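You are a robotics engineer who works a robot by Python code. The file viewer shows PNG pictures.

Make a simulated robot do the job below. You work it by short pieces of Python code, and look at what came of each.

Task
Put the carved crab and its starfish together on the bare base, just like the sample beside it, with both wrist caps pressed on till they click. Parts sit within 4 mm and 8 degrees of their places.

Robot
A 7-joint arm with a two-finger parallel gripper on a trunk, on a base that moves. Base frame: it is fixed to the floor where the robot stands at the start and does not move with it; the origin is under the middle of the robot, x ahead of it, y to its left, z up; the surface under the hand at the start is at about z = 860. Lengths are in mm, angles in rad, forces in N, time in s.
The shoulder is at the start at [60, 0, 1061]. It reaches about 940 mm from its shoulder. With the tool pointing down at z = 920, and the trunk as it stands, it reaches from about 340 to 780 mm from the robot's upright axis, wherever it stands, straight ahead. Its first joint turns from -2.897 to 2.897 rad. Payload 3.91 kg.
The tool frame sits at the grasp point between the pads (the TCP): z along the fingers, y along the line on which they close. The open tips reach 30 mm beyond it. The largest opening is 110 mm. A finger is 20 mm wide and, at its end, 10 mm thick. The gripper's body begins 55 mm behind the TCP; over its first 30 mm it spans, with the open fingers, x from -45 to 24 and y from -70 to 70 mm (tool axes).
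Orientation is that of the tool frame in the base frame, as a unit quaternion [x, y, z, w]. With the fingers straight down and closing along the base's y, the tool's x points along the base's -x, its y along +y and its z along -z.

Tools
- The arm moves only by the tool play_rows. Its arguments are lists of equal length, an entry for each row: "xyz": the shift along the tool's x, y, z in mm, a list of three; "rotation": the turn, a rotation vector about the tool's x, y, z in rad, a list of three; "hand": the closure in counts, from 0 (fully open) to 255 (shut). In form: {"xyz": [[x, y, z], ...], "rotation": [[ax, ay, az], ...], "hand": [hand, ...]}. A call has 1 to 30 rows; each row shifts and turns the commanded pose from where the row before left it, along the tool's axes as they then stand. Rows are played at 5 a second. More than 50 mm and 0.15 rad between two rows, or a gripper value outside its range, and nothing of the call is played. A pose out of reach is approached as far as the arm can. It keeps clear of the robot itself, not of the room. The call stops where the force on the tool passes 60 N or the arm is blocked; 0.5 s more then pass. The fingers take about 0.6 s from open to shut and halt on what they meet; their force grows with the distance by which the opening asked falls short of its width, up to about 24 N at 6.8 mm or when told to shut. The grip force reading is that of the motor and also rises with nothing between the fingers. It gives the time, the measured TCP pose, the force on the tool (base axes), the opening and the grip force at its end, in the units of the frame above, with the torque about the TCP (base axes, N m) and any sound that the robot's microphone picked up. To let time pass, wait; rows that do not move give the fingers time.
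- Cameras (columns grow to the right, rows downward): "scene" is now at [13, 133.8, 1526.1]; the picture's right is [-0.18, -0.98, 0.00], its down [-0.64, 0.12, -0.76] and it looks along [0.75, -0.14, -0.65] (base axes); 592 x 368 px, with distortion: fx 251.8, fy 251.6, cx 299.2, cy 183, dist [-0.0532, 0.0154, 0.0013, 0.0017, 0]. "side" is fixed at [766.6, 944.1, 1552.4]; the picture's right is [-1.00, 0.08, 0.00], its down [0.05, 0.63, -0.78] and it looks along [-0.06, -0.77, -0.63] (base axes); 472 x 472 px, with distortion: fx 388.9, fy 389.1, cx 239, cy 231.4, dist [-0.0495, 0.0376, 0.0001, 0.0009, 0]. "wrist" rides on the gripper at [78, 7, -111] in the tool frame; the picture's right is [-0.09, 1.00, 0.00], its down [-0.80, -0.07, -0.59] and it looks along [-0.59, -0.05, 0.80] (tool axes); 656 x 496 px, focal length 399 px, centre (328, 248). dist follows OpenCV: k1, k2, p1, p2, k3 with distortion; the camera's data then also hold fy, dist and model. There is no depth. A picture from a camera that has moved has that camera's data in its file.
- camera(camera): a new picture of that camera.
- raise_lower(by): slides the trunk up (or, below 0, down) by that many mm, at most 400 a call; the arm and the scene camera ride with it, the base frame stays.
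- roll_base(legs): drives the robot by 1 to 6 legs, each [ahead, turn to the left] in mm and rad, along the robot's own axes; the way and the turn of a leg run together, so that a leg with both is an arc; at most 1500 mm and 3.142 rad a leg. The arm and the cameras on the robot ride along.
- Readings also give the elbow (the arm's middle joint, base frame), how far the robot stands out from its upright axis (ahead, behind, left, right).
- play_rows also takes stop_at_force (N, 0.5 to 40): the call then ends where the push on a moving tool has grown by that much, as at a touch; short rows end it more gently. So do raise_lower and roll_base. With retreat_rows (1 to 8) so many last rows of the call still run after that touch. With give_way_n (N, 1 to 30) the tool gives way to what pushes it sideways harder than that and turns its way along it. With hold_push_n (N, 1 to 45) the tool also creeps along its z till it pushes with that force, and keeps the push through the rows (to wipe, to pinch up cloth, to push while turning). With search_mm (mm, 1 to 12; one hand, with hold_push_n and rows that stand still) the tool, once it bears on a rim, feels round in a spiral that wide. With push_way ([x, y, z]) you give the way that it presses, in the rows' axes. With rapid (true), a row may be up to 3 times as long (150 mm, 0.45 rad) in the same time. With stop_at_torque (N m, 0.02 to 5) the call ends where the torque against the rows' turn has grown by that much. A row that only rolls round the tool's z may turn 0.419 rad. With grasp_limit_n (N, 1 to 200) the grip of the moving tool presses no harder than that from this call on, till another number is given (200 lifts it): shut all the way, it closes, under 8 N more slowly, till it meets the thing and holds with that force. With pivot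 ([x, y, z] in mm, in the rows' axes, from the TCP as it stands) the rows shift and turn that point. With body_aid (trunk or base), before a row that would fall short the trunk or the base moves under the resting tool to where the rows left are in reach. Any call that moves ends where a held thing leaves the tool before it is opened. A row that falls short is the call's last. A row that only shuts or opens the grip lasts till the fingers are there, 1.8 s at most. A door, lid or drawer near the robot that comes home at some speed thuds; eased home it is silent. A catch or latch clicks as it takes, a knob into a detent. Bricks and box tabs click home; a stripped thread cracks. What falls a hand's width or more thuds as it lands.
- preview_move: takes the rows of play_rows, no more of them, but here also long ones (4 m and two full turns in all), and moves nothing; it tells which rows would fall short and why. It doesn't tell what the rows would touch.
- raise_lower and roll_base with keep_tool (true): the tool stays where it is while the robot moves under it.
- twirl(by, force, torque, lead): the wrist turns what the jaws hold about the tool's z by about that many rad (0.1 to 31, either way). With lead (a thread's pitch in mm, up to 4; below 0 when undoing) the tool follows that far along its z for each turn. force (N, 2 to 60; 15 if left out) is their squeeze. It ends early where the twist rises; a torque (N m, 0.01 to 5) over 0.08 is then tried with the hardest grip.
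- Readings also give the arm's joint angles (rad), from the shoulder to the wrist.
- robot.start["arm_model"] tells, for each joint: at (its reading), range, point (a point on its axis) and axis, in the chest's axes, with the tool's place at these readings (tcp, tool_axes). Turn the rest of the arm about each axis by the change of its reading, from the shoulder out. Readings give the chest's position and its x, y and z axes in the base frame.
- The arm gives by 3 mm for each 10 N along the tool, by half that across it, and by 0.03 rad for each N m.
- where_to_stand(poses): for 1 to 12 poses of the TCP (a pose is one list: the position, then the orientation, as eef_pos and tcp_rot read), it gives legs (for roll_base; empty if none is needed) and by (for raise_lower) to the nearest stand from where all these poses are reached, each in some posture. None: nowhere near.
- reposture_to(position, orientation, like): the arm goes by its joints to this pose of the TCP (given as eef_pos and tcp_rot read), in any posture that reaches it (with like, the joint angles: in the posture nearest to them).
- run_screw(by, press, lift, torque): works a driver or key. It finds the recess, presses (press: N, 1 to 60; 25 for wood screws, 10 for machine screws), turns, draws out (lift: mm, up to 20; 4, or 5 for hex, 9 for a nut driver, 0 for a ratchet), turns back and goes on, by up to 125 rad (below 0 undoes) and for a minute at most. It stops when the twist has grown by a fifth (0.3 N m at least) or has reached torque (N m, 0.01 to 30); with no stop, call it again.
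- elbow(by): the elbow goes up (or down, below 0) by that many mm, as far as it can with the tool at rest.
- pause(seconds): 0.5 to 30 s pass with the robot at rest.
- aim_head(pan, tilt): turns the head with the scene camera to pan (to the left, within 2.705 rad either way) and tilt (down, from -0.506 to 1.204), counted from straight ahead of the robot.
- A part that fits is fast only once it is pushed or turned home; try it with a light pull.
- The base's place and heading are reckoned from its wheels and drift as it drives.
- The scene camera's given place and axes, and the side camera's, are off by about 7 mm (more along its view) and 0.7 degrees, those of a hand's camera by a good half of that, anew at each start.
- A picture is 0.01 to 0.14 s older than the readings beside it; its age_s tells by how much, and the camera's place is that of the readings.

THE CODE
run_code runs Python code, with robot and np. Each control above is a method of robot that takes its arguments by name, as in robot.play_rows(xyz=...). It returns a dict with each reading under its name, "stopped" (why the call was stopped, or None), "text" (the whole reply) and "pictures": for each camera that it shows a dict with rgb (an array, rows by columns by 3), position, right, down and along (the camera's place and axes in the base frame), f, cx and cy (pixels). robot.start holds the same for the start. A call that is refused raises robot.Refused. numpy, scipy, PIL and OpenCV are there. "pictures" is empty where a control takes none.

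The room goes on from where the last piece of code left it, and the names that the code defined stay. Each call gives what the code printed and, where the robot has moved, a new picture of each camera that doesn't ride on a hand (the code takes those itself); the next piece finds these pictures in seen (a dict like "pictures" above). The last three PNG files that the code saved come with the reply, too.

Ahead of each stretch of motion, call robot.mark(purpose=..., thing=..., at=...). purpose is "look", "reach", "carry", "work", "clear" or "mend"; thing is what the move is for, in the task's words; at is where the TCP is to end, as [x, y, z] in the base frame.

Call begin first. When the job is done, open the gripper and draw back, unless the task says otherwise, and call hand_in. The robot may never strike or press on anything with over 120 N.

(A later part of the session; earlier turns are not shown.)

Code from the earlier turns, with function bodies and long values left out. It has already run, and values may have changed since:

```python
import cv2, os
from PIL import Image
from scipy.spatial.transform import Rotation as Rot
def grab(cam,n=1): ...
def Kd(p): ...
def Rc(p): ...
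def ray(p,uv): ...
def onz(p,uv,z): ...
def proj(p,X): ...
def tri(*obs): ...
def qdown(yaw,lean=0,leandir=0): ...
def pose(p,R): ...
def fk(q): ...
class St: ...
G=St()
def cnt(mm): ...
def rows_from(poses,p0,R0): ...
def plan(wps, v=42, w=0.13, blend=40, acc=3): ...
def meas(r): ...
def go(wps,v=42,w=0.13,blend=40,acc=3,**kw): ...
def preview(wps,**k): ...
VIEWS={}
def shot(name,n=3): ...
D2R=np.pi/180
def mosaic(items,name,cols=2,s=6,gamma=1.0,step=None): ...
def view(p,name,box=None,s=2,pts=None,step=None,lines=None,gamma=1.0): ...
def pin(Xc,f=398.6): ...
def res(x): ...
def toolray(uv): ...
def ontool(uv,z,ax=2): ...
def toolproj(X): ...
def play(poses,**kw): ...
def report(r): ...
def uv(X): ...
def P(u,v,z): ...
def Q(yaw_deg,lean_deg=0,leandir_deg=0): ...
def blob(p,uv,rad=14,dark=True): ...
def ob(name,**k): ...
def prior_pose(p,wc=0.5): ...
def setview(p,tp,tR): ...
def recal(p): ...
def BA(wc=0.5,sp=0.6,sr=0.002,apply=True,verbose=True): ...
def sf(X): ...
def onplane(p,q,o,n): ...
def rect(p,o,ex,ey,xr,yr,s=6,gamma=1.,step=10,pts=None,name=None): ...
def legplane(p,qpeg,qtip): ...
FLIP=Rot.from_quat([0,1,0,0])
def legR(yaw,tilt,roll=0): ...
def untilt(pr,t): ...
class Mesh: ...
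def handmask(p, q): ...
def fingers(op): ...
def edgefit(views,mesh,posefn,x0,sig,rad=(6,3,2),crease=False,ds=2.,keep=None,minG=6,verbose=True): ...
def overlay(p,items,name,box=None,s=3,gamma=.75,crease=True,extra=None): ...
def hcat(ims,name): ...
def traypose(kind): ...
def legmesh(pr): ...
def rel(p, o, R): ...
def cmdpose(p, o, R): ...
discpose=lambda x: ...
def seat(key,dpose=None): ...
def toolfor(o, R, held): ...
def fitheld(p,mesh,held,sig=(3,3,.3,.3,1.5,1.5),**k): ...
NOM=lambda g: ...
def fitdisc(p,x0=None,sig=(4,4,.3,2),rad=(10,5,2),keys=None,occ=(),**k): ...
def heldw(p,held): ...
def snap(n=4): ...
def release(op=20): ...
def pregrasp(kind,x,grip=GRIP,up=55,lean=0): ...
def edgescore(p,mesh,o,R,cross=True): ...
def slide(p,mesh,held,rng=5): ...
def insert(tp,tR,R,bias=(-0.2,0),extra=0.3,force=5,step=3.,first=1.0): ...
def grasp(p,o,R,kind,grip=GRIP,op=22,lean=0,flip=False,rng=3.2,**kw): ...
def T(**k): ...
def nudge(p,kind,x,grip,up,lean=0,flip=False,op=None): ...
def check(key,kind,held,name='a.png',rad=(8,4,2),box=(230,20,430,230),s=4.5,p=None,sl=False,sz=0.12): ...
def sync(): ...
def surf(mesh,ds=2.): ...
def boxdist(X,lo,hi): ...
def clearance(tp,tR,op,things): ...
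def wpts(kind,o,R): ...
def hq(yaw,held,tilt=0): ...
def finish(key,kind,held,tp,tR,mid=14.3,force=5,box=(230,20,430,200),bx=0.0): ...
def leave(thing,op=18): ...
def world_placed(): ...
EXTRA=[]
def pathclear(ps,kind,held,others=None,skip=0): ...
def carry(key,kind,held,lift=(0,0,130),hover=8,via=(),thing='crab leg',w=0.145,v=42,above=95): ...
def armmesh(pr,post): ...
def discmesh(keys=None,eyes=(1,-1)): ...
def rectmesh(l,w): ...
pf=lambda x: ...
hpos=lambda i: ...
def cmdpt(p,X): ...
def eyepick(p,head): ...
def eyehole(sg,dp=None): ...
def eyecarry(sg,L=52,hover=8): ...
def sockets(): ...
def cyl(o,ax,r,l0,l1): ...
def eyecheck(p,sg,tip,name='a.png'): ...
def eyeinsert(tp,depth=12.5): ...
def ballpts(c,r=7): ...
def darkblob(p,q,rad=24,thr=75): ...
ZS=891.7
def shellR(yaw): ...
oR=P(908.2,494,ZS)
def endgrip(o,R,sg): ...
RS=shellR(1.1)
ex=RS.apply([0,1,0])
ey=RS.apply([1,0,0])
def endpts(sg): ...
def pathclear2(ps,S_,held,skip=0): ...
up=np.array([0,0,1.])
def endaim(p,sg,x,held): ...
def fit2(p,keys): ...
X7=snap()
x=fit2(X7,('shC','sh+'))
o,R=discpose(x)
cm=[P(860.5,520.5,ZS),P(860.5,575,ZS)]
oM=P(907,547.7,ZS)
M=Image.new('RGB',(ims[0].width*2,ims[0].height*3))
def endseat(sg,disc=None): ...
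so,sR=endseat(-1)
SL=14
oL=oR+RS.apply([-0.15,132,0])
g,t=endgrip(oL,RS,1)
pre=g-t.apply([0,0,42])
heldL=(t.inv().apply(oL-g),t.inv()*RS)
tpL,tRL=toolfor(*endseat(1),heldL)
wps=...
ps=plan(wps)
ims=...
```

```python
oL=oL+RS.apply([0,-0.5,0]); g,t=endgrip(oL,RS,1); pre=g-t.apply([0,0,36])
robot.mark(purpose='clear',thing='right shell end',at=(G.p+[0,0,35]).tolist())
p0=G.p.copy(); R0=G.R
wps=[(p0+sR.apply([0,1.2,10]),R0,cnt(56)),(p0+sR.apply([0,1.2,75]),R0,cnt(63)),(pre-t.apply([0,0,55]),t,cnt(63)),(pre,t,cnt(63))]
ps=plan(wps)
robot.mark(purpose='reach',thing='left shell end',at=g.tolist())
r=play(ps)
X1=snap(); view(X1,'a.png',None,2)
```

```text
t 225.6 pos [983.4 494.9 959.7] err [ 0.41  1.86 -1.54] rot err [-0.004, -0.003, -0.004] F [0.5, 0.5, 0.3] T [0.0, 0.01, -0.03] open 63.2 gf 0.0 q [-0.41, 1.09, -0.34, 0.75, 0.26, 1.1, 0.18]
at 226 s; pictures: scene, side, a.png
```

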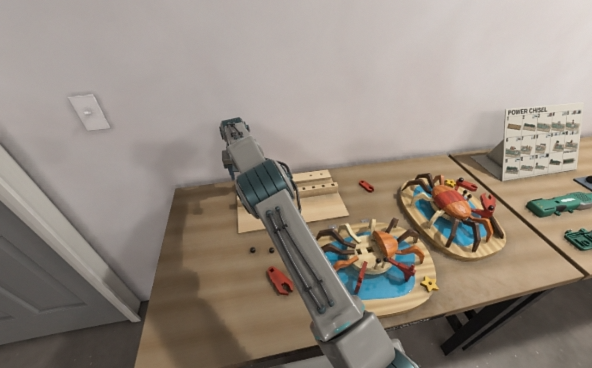

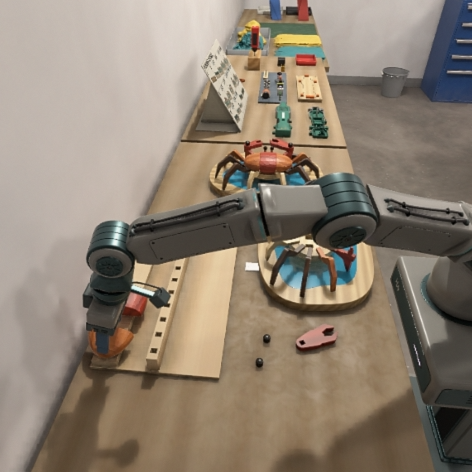

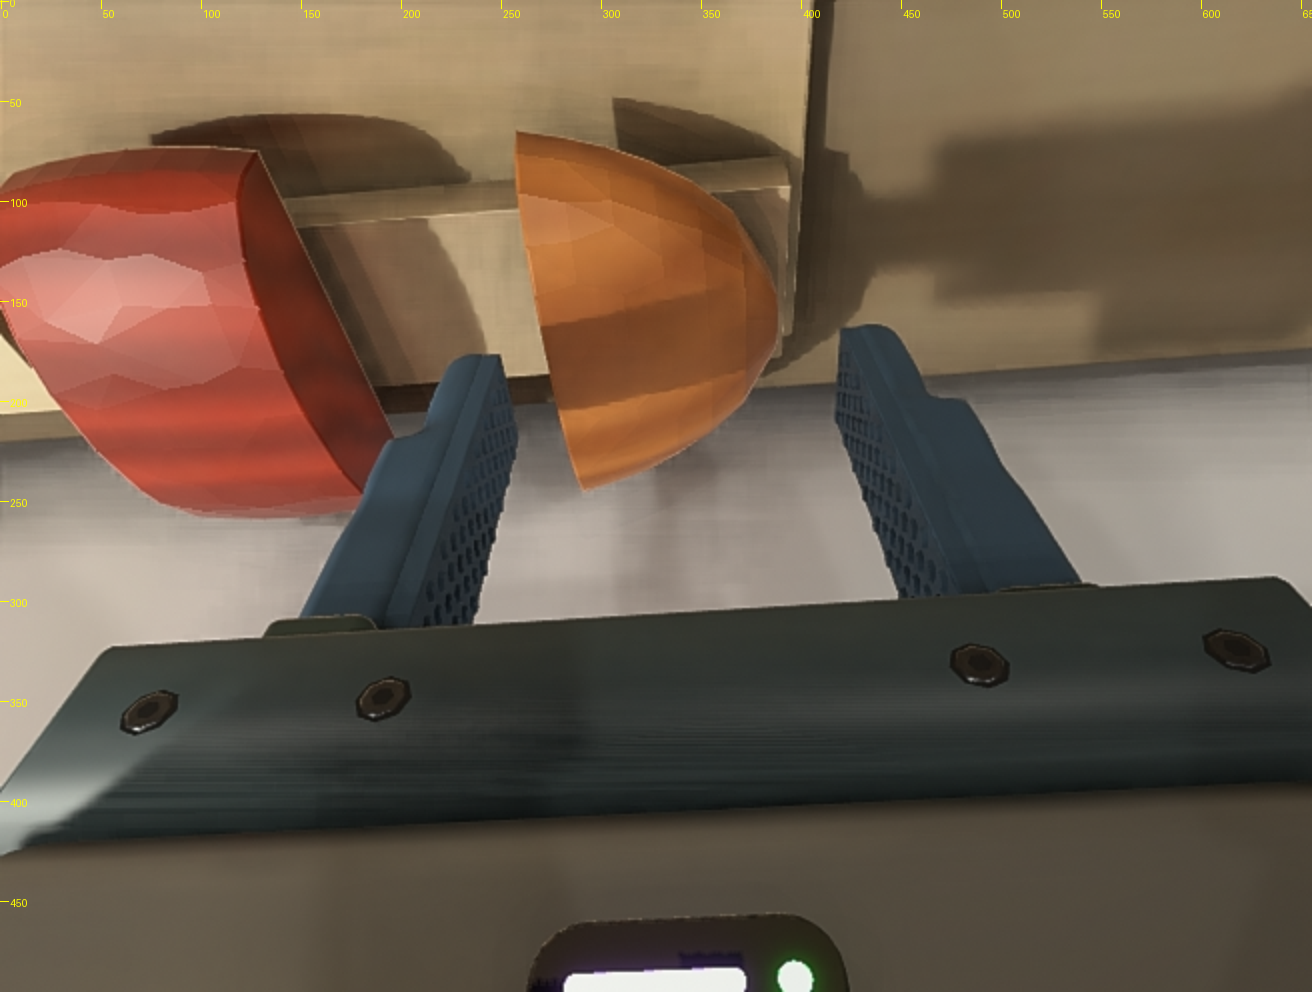

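```python
p=X1; XL=X1
for px,z in [((257.2,65),ZS),((389,152),ZS+11),((129,74.5),ZS)]:
    X=onz(p,px,z); print(px,RS.inv().apply(X-oL).round(1), p['tRa'].inv().apply(X-p['tpa']).round(1))
print(uv(p['tpa']),uv(G.p),uv(p['tp']))
a=rect(p,oL+[0,0,882.7-ZS],ex,ey,(-70,70),(-35,35),s=8,gamma=.8,name='a.png')
mosaic([(p,(240,45,280,85)),(p,(110,55,150,95))],'b.png',cols=2,s=10)
```

```text
(257.2, 65) [-46.3   0.2   0. ] [ 42.6 -27.4  59.8]
(389, 152) [-7.8 52.  11. ] [ 2.8 24.5 58.3]
(129, 74.5) [-47.  -51.3   0. ] [ 43.2 -78.8  59.8]
[885.59 652.78 959.95] [886.06 651.35 961.24] [886.15 653.25 959.7 ]
at 226 s; pictures: a.png, b.png
```

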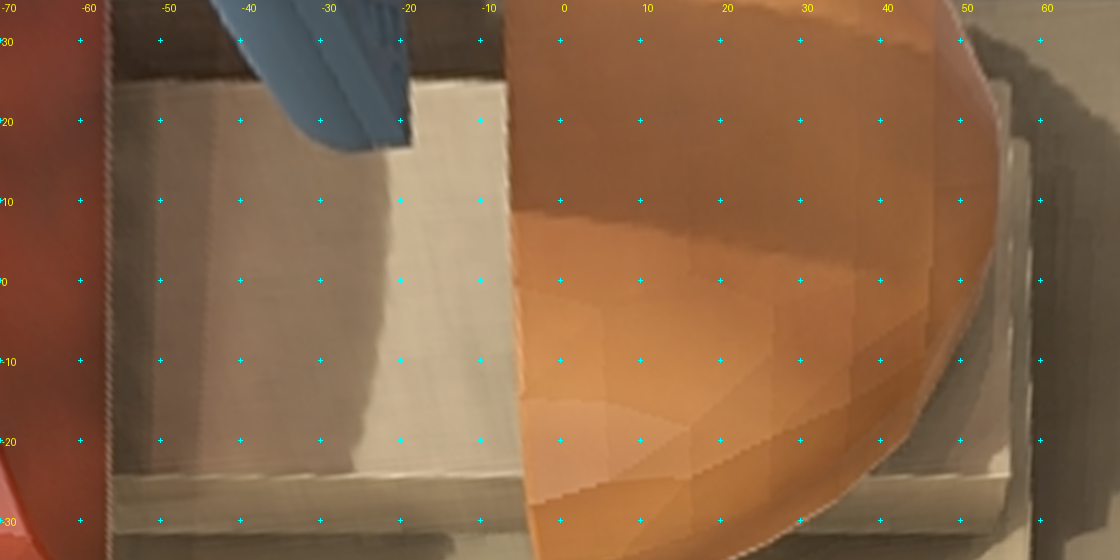

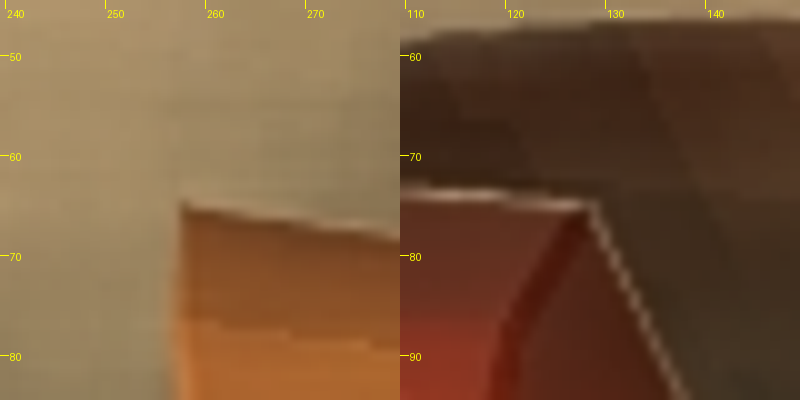

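```python
r=go([(g+up*1.2,t,G.h)],v=14,acc=2,stop_at_force=8)
X1=snap(); view(X1,'a.png',(200,40,460,300),4); print(uv(X1['tpa']),uv(g))
```

```text
t 227.6 pos [990.5 492.4 924. ] err [-1.1   0.66 -3.51] rot err [-0.004, -0.003, -0.004] F [0.1, 0.5, 0.6] T [-0.01, 0.03, 0.02] open 63.2 gf 0.1 q [-0.4, 1.16, -0.33, 0.72, 0.27, 1.06, 0.18]
[893.41 652.01 924.2 ] [894.77 651.52 926.31]
at 228 s; pictures: scene, side, a.png
```

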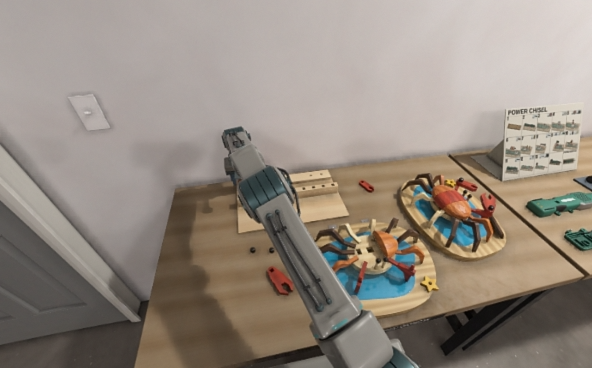

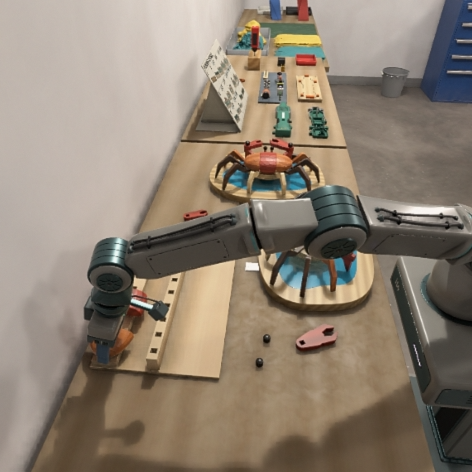

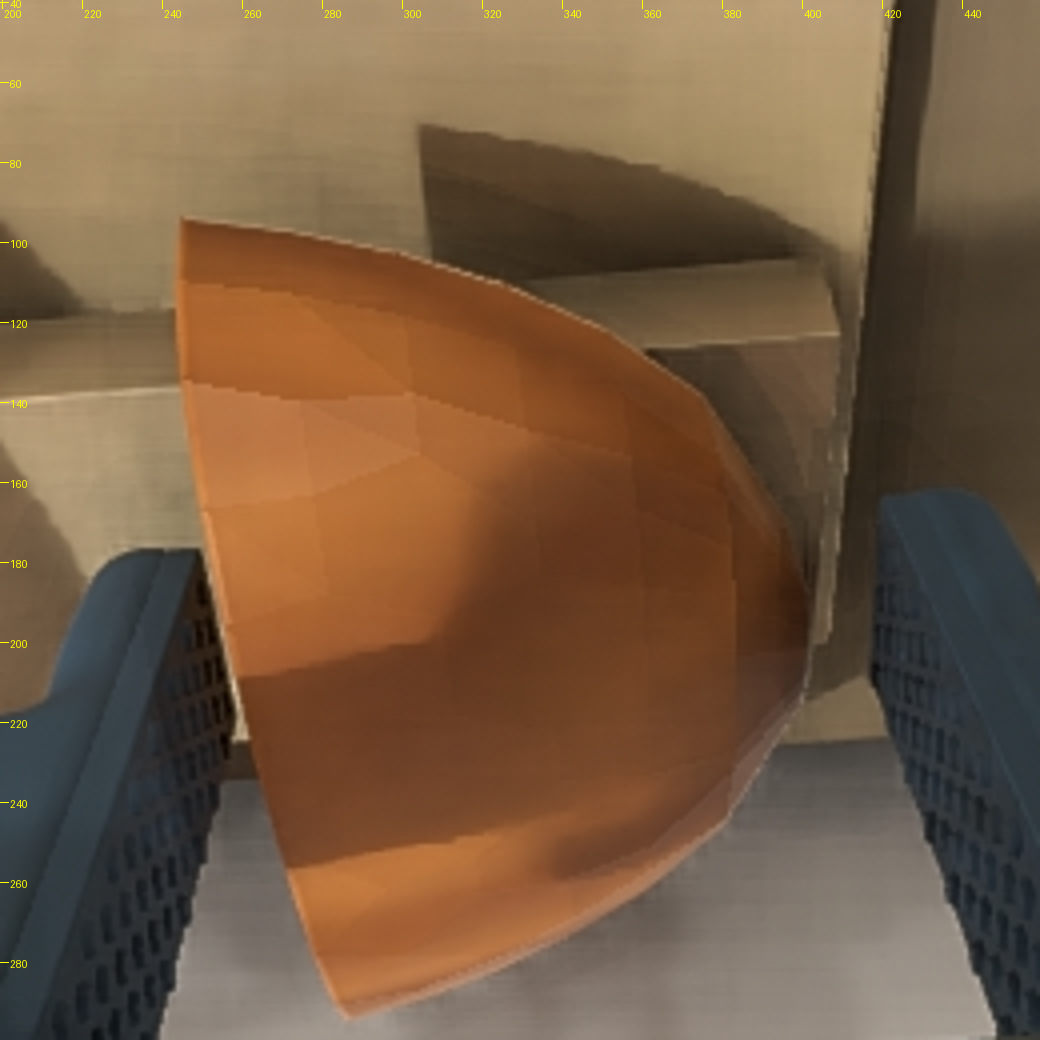

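```python
X=onz(X1,(244.5,93.2),ZS); print(X1['tRa'].inv().apply(X-X1['tpa']).round(1))
g2=G.p+up*1.2-t.apply([0,0.1,0])
r=play([(g2,t,cnt(56)),(g2,t,cnt(56)),(g2,t,255)])
X2=snap(); print(uv(X2['tpa']),uv(g))
a=rect(X2,oL+[0,0,882.7-ZS],ex,ey,(-70,70),(-35,35),s=8,gamma=.8,name='a.png')
mosaic([(X2,(228,72,268,112)),(X2,(265,270,305,310))],'b.png',cols=2,s=10)
```

```text
[ 41.9 -26.4  23.1]
t 228.8 pos [991.7 491.6 926.7] err [ 0.11 -0.04 -2.01] rot err [-0.006, -0.0, -0.002] F [-0.8, -0.2, 0.3] T [-0.01, 0.02, 0.01] open 50.6 gf 23.9 q [-0.39, 1.16, -0.33, 0.7, 0.27, 1.07, 0.18]
   > mean force: [-0.11, 0.15, 0.01]
[894.52 651.61 926.87] [894.77 651.52 926.31]
at 229 s; pictures: scene, side, a.png, b.png
```

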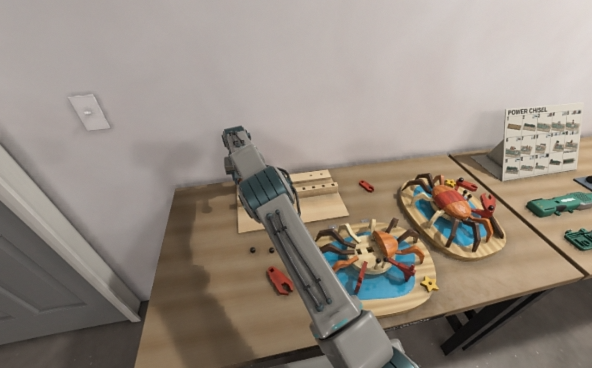

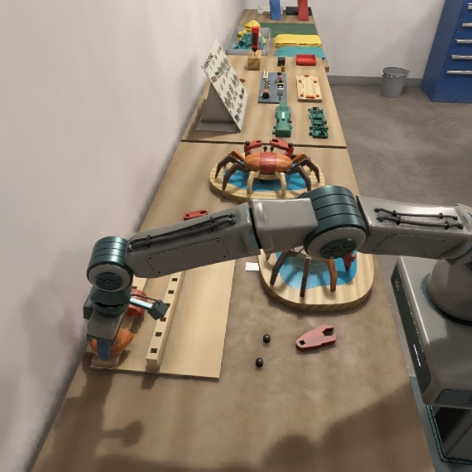

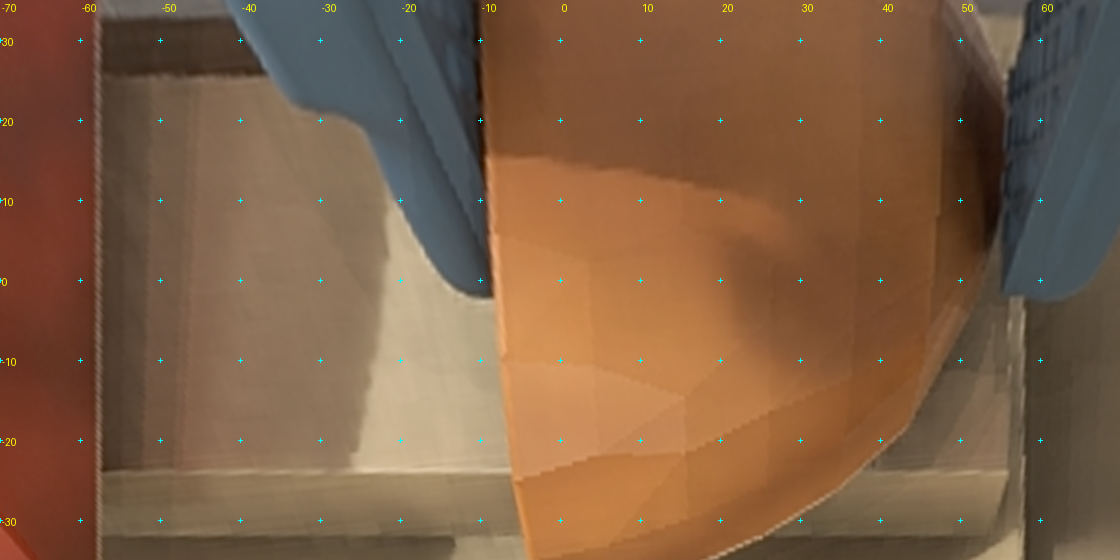

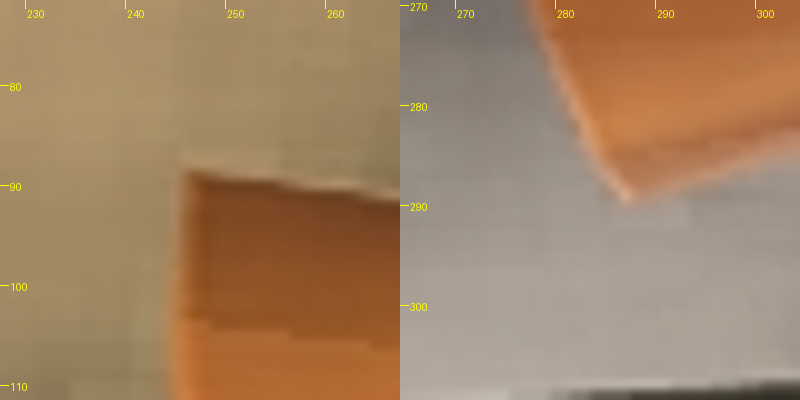

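```python
for dz in (0,0.8):
    c=onz(X2,(245.5,88.3),ZS+dz); print(RS.inv().apply(c-oL), X2['tRa'].inv().apply(c-X2['tpa']))
c=onz(X2,(245.5,88.3),ZS+0.6)
o_=c+RS.apply([46.7,0,0]); h=rel(X2,o_,RS)
held=(np.array([h[0][0],-26.15,h[0][2]]),(Rot.from_euler('y',-SL*D2R)*FLIP).inv()); print(h[0],(held[1].inv()*h[1]).as_rotvec()/D2R)
tp,tR=toolfor(*endseat(1),held)
wps=[(G.p+up*125,G.R,255),(tp+up*90,tR,255),(tp+up*21,tR,255)]
print(pathclear2(plan(wps),endpts(1),held))
print(pathclear2([(tp+up*k,tR,cnt(op)) for k,op in ((3,52.5),(1.5,52.5),(0,52.5),(0,56),(1.5,56),(3,56))],endpts(1),held))
```

```text
[-45.77  -0.1    0.  ] [ 42.71 -26.38  25.67]
[-46.19   0.09   0.8 ] [ 42.93 -26.19  24.79]
[ -2.43 -26.12  36.36] [0.25 0.06 0.15]
[(326.5, 342.0, 271), (329.3, 347.6, 280), (336.6, 356.3, 297), (333.9, 355.8, 306), (307.7, 330.0, 290), (268.7, 291.0, 260), (230.5, 252.8, 234), (193.3, 215.5, 211), (157.8, 179.7, 189), (125.2, 146.3, 172), (97.9, 117.5, 154), (72.1, 90.2, 143), (50.5, 68.2, 139), (35.3, 62.0, 140), (43.5, 61.9, 140), (60.7, 62.0, 137), (33.5, 47.3, 111), (14.1, 27.4, 84), (4.9, 17.3, 70)]
[(3.6, 4.0, 52), (2.1, 2.8, 51), (0.7, 1.9, 50), (0.7, 0.6, 50), (2.1, 1.9, 51), (3.6, 2.8, 52)]
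at 229 s; pictures: none, as the robot has not moved
```

```python
robot.mark(purpose='carry',thing='left shell end',at=tp.tolist())
p0=G.p.copy()
r=play([(p0+up*k,G.R,255) for k in (5,10,15,20)],stop_at_force=10)
if not r['stopped']:
    r=go([(p0+up*120,G.R,255),(tp+up*90,tR,255),(tp+up*21,tR,255)])
    X3=snap(); view(X3,'a.png',None,2)
```

```text
t 230.1 pos [991.4 491.1 947.4] err [-0.19 -0.54 -1.31] rot err [-0.006, -0.0, -0.002] F [-0.5, 0.6, -0.5] T [0.0, 0.01, 0.04] open 50.6 gf 24.1 q [-0.39, 1.14, -0.33, 0.68, 0.26, 1.11, 0.18]
t 234.3 pos [540.3 271.1 986.9] err [0.88 1.57 0.66] rot err [-0.001, 0.003, -0.004] F [0.6, 0.5, -1.1] T [-0.01, 0.01, 0.01] open 50.6 gf 23.9 q [-0.26, 0.02, -0.61, 2.47, 0.23, 0.44, -0.56]
at 234 s; pictures: scene, side, a.png
```

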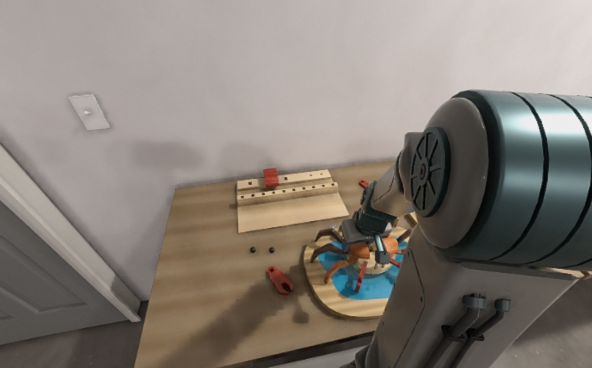

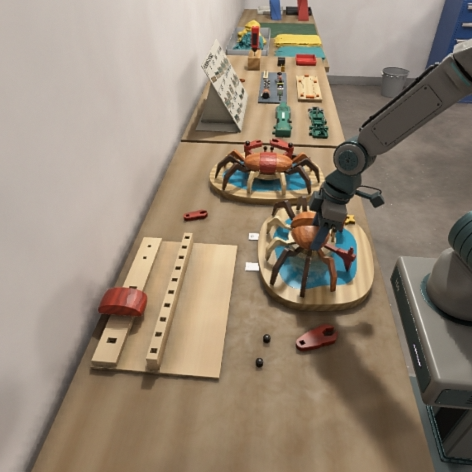

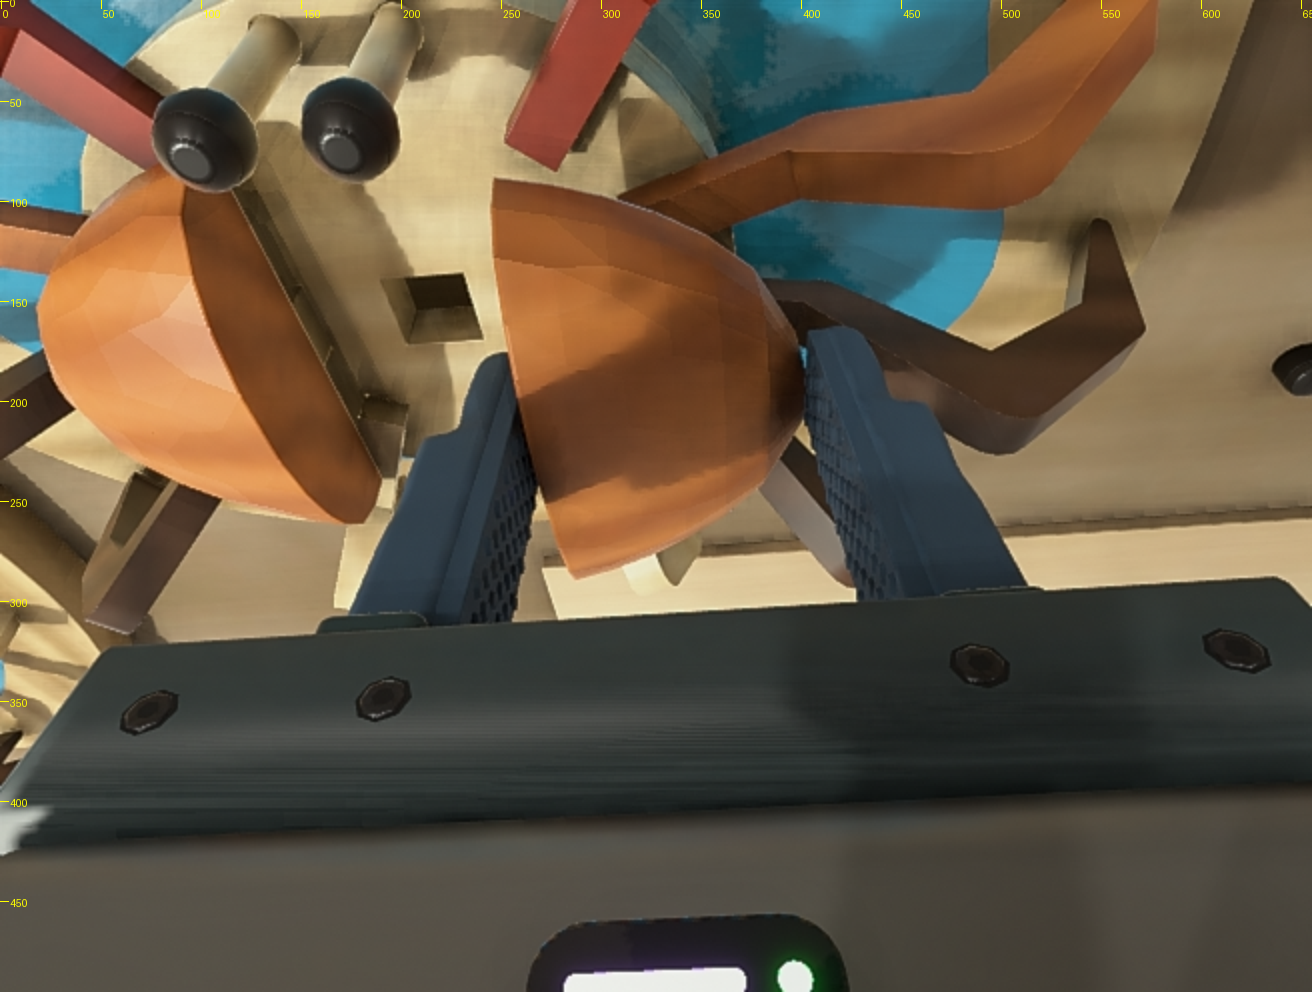

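```python
def fit1(p,z=921.7):
    x0=G.disc.copy(); x0[2]=z
    return fitdisc(p,x0=x0,keys=('shC',),sig=(4,4,.001,.1),rad=(6,3,2))
x=fit1(X3); fitdisc(X3,x0=x,keys=('shC',),sig=(4,4,5,2),rad=(3,2))
o,R=discpose(x)
a=rect(X3,o,R.apply([0,1,0]),R.apply([1,0,0]),(-40,20),(-65,50),s=8,gamma=.7,step=5)
b=rect(X3,o+up*9,R.apply([0,1,0]),R.apply([1,0,0]),(-40,20),(-65,50),s=8,gamma=.7,step=5)
hcat([a,b],'a.png')
e,sR=endaim(X3,1,x,held)
```

```text
fit [499.2  303.79 921.7    1.15] n 52 med|e| 0.23
fit [497.85 304.46 923.58   1.04] n 52 med|e| 0.07
held vs seat [ 0.08  1.94 20.98] [-0.01  0.08 -0.19]
at 234 s; pictures: a.png
```

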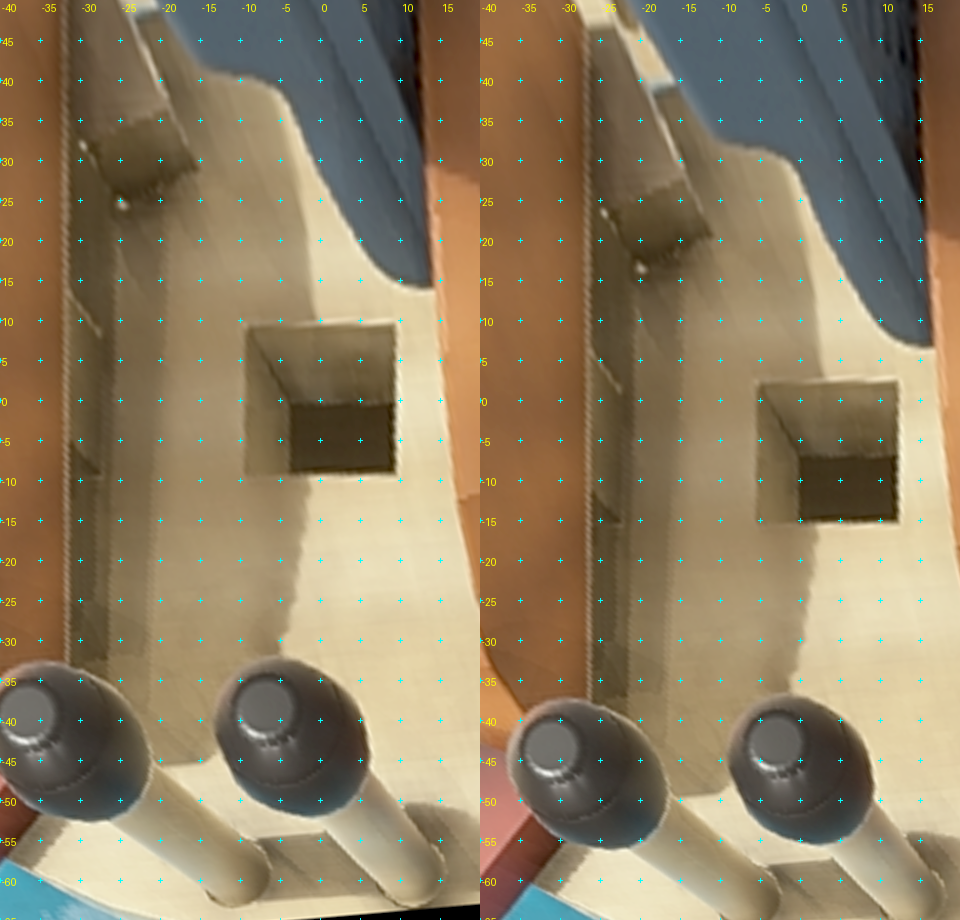

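```python
p1=G.p-sR.apply([0.5,1.15,4.6])
r=play([(G.p*.4+p1*.6,G.R,255),(p1,G.R,255)],stop_at_force=4)
X4=snap(); x=fit1(X4,922.2); fitdisc(X4,x0=x,keys=('shC',),sig=(4,4,5,2),rad=(3,2)); e,sR=endaim(X4,1,x,held)
o,R=discpose(x)
b=rect(X4,o+up*9,R.apply([0,1,0]),R.apply([1,0,0]),(-40,20),(-35,35),s=10,gamma=.7,step=5,name='a.png')
```

```text
t 235.1 pos [539.2 269.8 982.4] err [0.45 1.34 0.76] rot err [-0.001, 0.001, -0.004] F [0.2, 0.0, 0.7] T [0.0, 0.01, 0.0] open 50.6 gf 23.9 q [-0.26, 0.04, -0.61, 2.47, 0.26, 0.43, -0.59]
fit [498.99 304.73 922.2    1.14] n 48 med|e| 0.17
fit [498.13 305.15 923.35   0.9 ] n 48 med|e| 0.08
held vs seat [-0.54  0.06 16.17] [-0.06  0.07 -0.2 ]
at 235 s; pictures: scene, side, a.png
```

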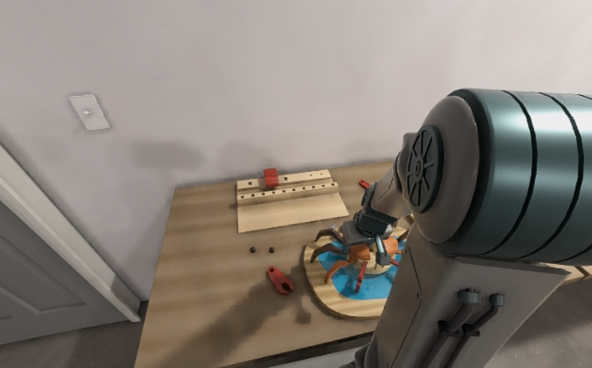

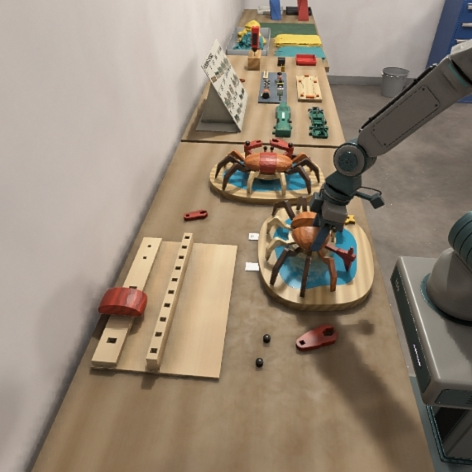

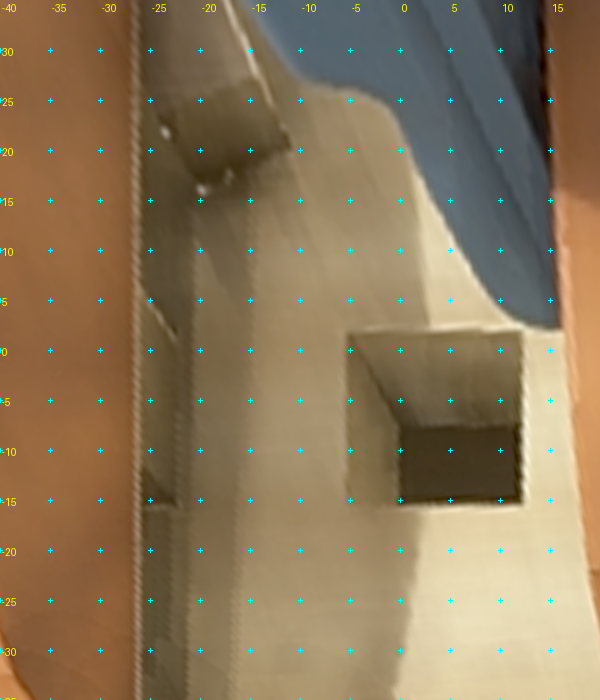

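```python
pe=G.p-up*e[2]+sR.apply([0.15,0.1,0])
r=play([(pe+up*k,G.R,255) for k in [14.5,12.5,10,7.5,5,2.5,0.8]],stop_at_force=5)
print('left',(G.p-pe)[2])
X5=snap(); x=fit1(X5,922.2); e,sR=endaim(X5,1,x,held); view(X5,'a.png',None,2)
```

```text
t 236.8 pos [537.6 271.1 967.8] err [-1.32  2.56  1.53] rot err [0.004, -0.001, 0.0] F [0.3, 1.5, 2.4] T [0.15, -0.09, 0.05] open 50.6 gf 24.4 q [-0.23, 0.08, -0.59, 2.49, 0.37, 0.38, -0.71]
left 0.7999999999999545
fit [497.74 304.33 922.2    1.15] n 40 med|e| 0.16
held vs seat [-0.95  0.75  2.32] [ 0.22 -0.02 -0.  ]
at 237 s; pictures: scene, side, a.png
```

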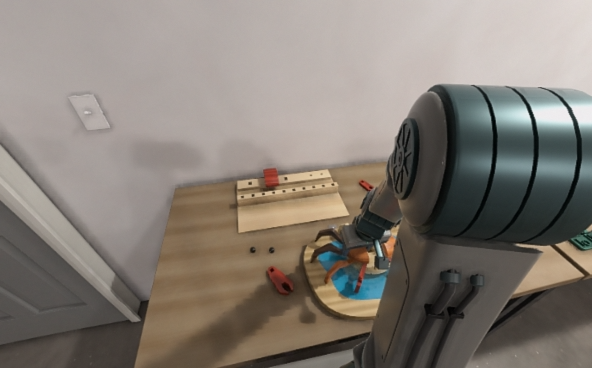

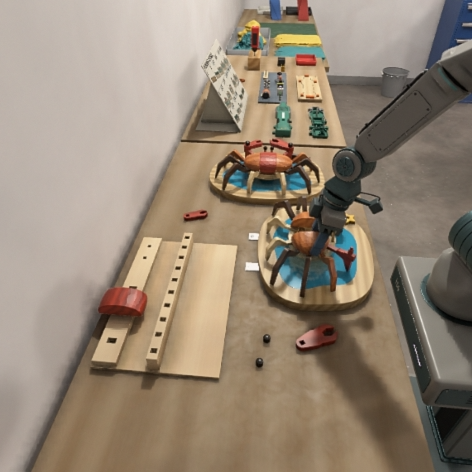

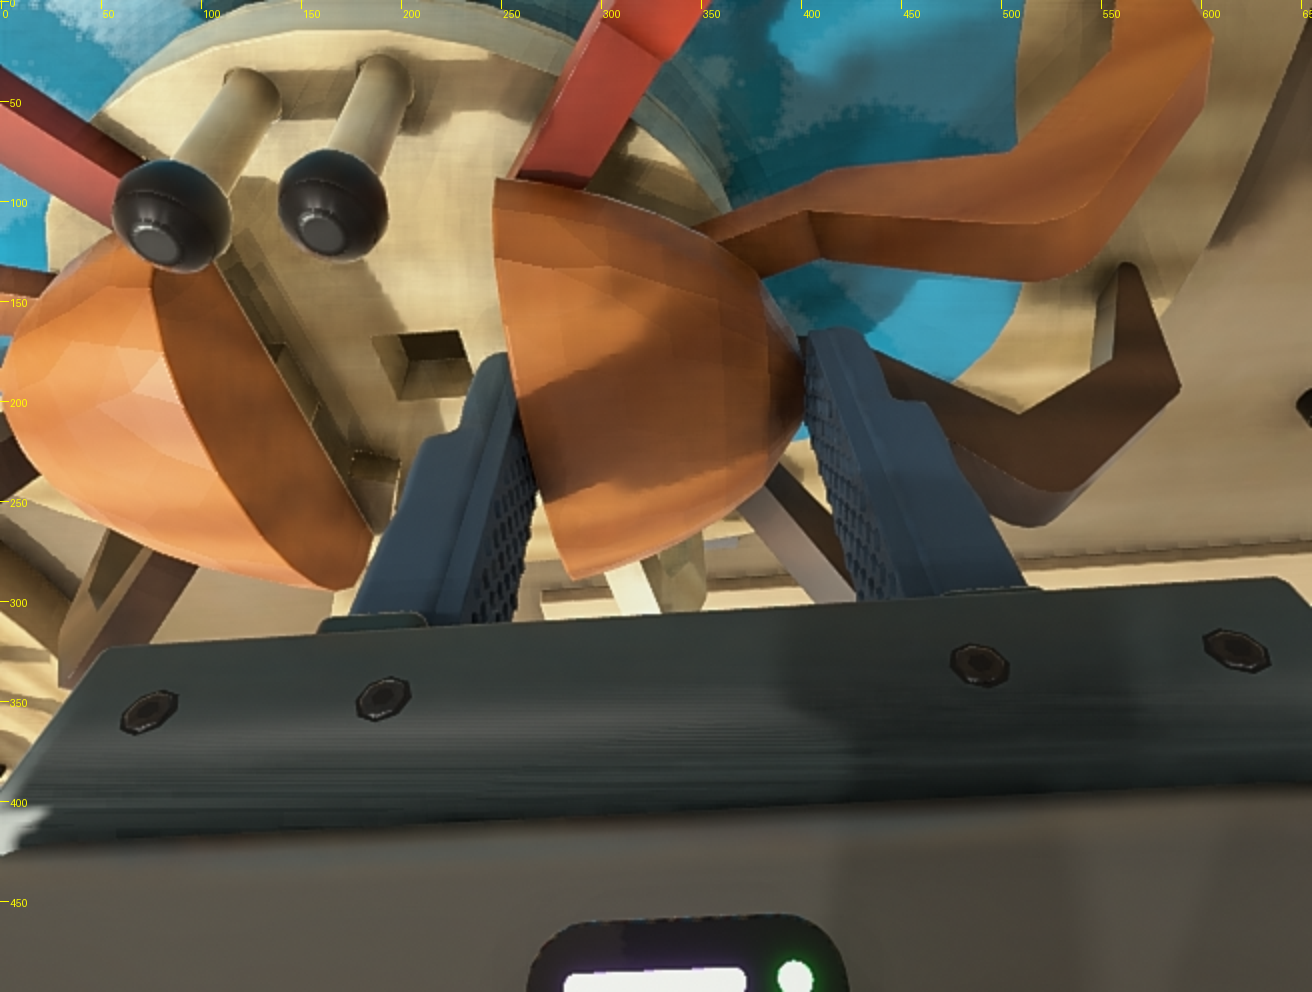

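```python
robot.mark(purpose='clear',thing='left shell end',at=(G.p+[0,0,70]).tolist())
release(56); sync()
X7=snap(); x=fit1(X7,922.0); view(X7,'a.png',(150,60,470,310),4)
mosaic([(X5,(228,72,268,112)),(X7,(228,72,268,112))],'b.png',cols=2,s=10)
so,sR=endseat(1); EXTRA.append(sR.apply(endpts(1))+so)
oM=oR+RS.apply([-0.1,53.3,0]); print(uv(oM))
ML=11
def midgrip(o,R,depth=6.5):
    t=R*Rot.from_euler('y',-ML*D2R)*FLIP
    return o+R.apply([0,0,33.7-depth])-t.apply([0,0,30]),t
g,t=midgrip(oM,RS); pre=g-t.apply([0,0,20])
def midseat(x=None):
    o,R=discpose(G.disc if x is None else x); return o+R.apply([0,0,9.05]),R
heldM=(t.inv().apply(oM-g),t.inv()*RS); tpM,tRM=toolfor(*midseat(),heldM)
wps=[(G.p+up*75,G.R,cnt(62)),(pre-t.apply([0,0,50]),t,cnt(62)),(pre,t,cnt(62))]
preview(wps+[(g,t,cnt(63)),(g+up*120,t,255),(tpM+up*80,tRM,255),(tpM,tRM,255)])
```

```text
t 237.4 pos [538.2 270.8 966.6] err [-0.72  2.26  0.33] rot err [-0.002, -0.001, -0.001] F [-0.2, 0.5, 0.6] T [-0.01, 0.02, -0.01] open 55.9 gf 0.1 q [-0.23, 0.08, -0.59, 2.49, 0.36, 0.38, -0.69]
   > mean force: [0.0, 0.64, 1.18]
fit [497.51 304.96 922.     1.15] n 32 med|e| 0.11
[907.08 547.29 891.7 ]
30 every row is in reach
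at 237 s; pictures: scene, side, a.png, b.png
```

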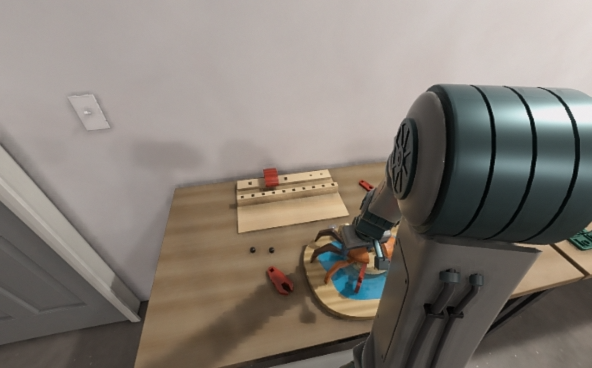

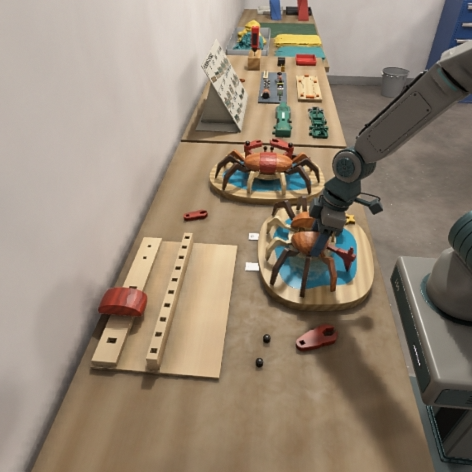

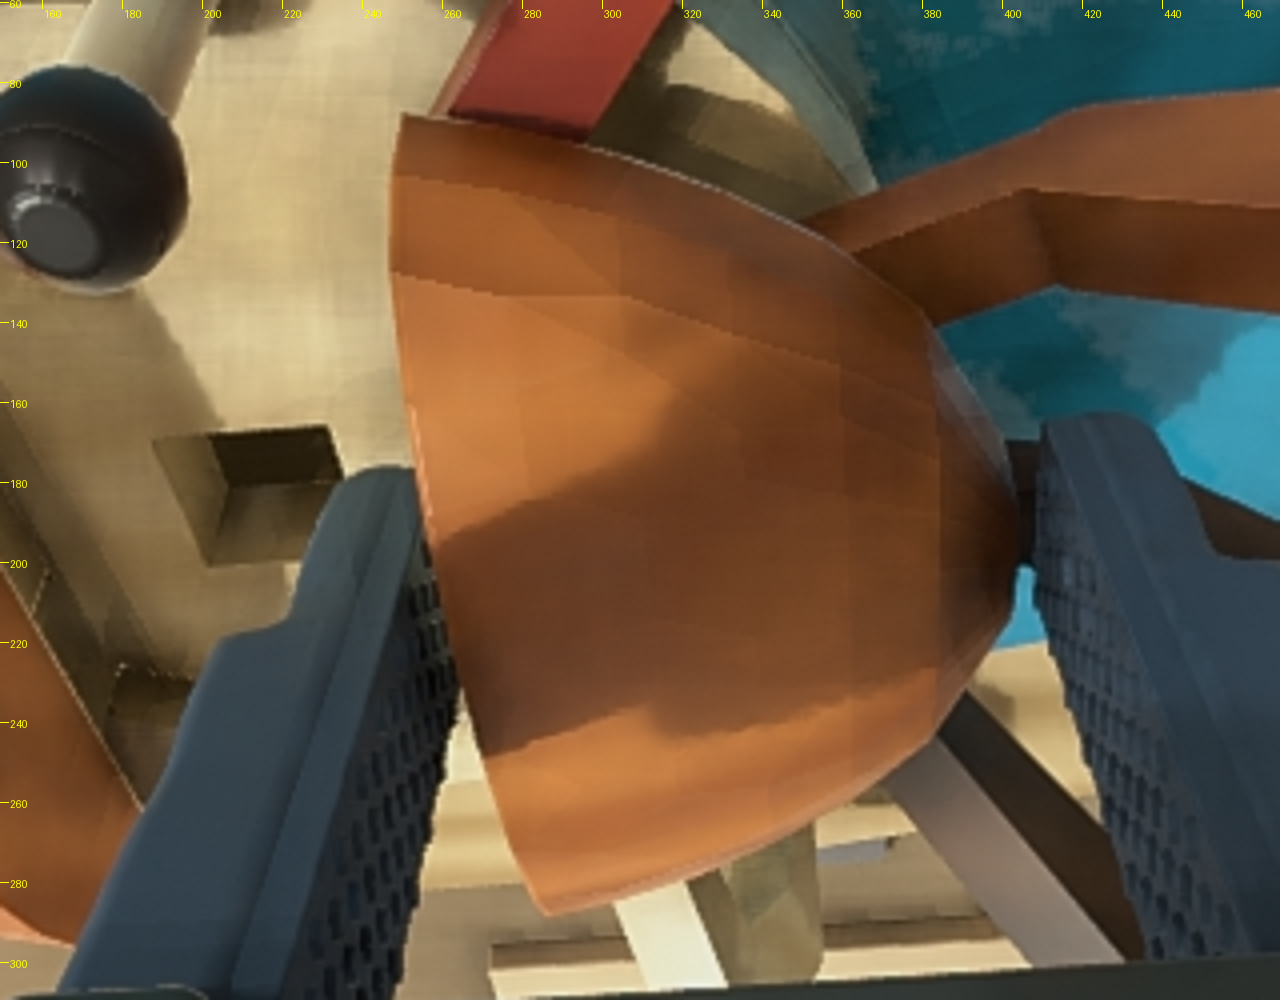

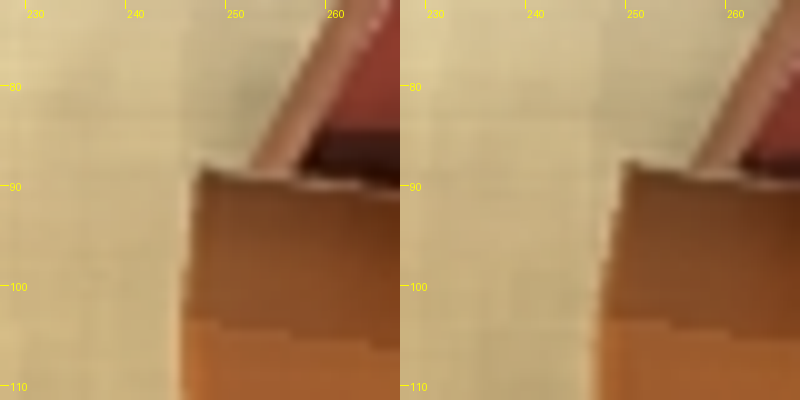

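```python
x5=fit1(X5,922.0); o,R=discpose(x5)
rect(X5,o+R.apply([0,-26.4,9.05]),R.apply([1,0,0]),up,(-55,55),(-12,42),s=11,gamma=.7,step=5,name='a.png')
def sil(p,rows,c0,c1):
    im=cv2.GaussianBlur(p['rgb'].astype(np.float32),(0,0),0.6); out=[]
    for r_,c in zip(rows,np.interp(rows,c0,c1)):
        cs_=np.arange(c-5,c+5,0.1); pr=cv2.remap(im,cs_[None].astype(np.float32),np.full((1,len(cs_)),r_,np.float32),cv2.INTER_CUBIC)[0]
        gq=np.linalg.norm(pr[10:]-pr[:-10],axis=1); out.append(cs_[5:-5][gq.argmax()])
    return np.array(out)
rows=[92,100,110,120,130,140,150,160,255,265,275,283]
for p in (X2,X3,X5,X7): print(sil(p,rows,[88,125,160,250,288],[247,246,251,270,285]).round(1))
```

```text
fit [497.9  304.25 922.     1.15] n 40 med|e| 0.15
[245.9 246.  244.6 245.3 245.8 247.5 249.  250.4 267.5 275.7 280.7 282.4]
[245.8 245.5 245.4 245.5 246.5 247.6 249.4 250.7 267.5 276.4 279.3 283.7]
[246.8 245.9 245.6 246.2 246.5 247.9 249.5 250.5 267.5 275.4 278.7 281.4]
[249.6 247.7 247.1 246.7 247.2 248.4 249.5 250.4 271.6 275.2 278.7 281.6]
at 237 s; pictures: a.png
```

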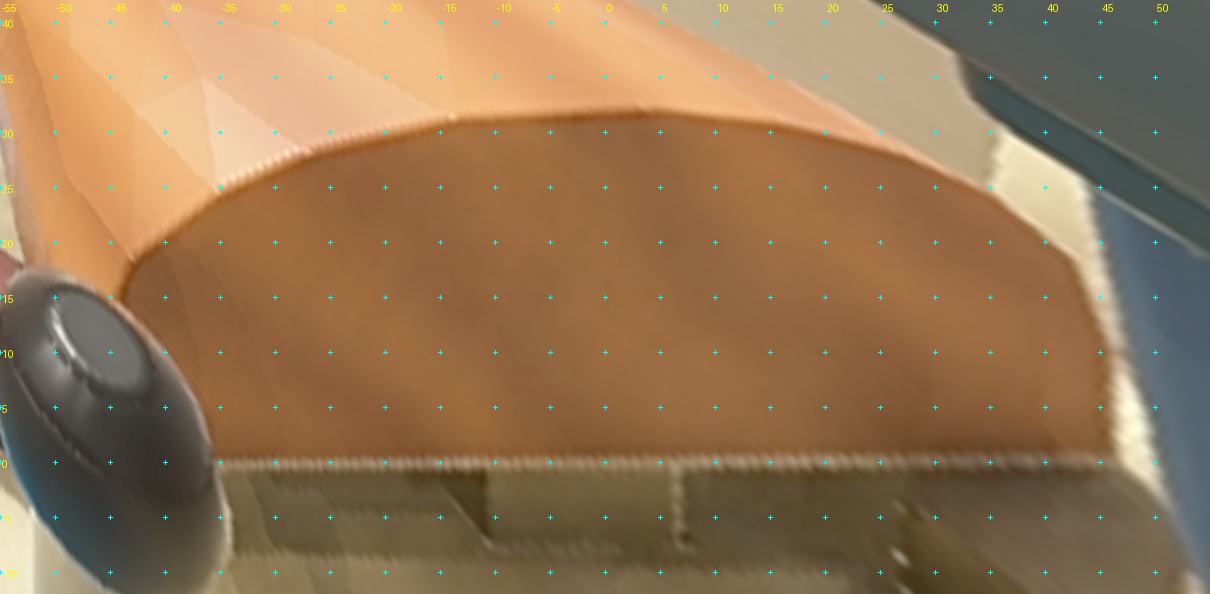

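```python
robot.mark(purpose='reach',thing='red middle shell piece',at=g.tolist())
p0=G.p.copy(); R0=G.R
wps=[(p0+up*10,R0,cnt(56)),(p0+up*72,R0,cnt(62)),(pre-t.apply([0,0,45]),t,cnt(62)),(pre+up*1,t,cnt(62))]
ps=plan(wps); print(pathclear2(ps,None,None)[:9])
r=play(ps)
X1=snap(); XM2=X1; view(X1,'a.png',None,2)
rect(XL,oL+RS.apply([0,-51.0,0.8]),RS.apply([1,0,0]),up,(-55,55),(-12,42),s=11,gamma=.7,step=5,name='b.png')
```

```text
[(99.0, 1.8, 64), (99.0, 12.6, 90), (99.0, 38.0, 119), (99.0, 43.3, 119), (99.0, 43.6, 119), (99.0, 55.3, 116), (99.0, 78.7, 121), (99.0, 106.1, 132), (99.0, 135.4, 134)]
t 241.1 pos [976.1 389.2 968.9] err [-0.67  0.85 -0.08] rot err [-0.005, 0.001, -0.004] F [-0.1, -0.3, 0.4] T [-0.03, 0.02, -0.02] open 61.9 gf 0.1 q [-0.28, 1.09, -0.43, 0.75, 0.38, 1.17, -0.02]
at 241 s; pictures: scene, side, a.png, b.png
```

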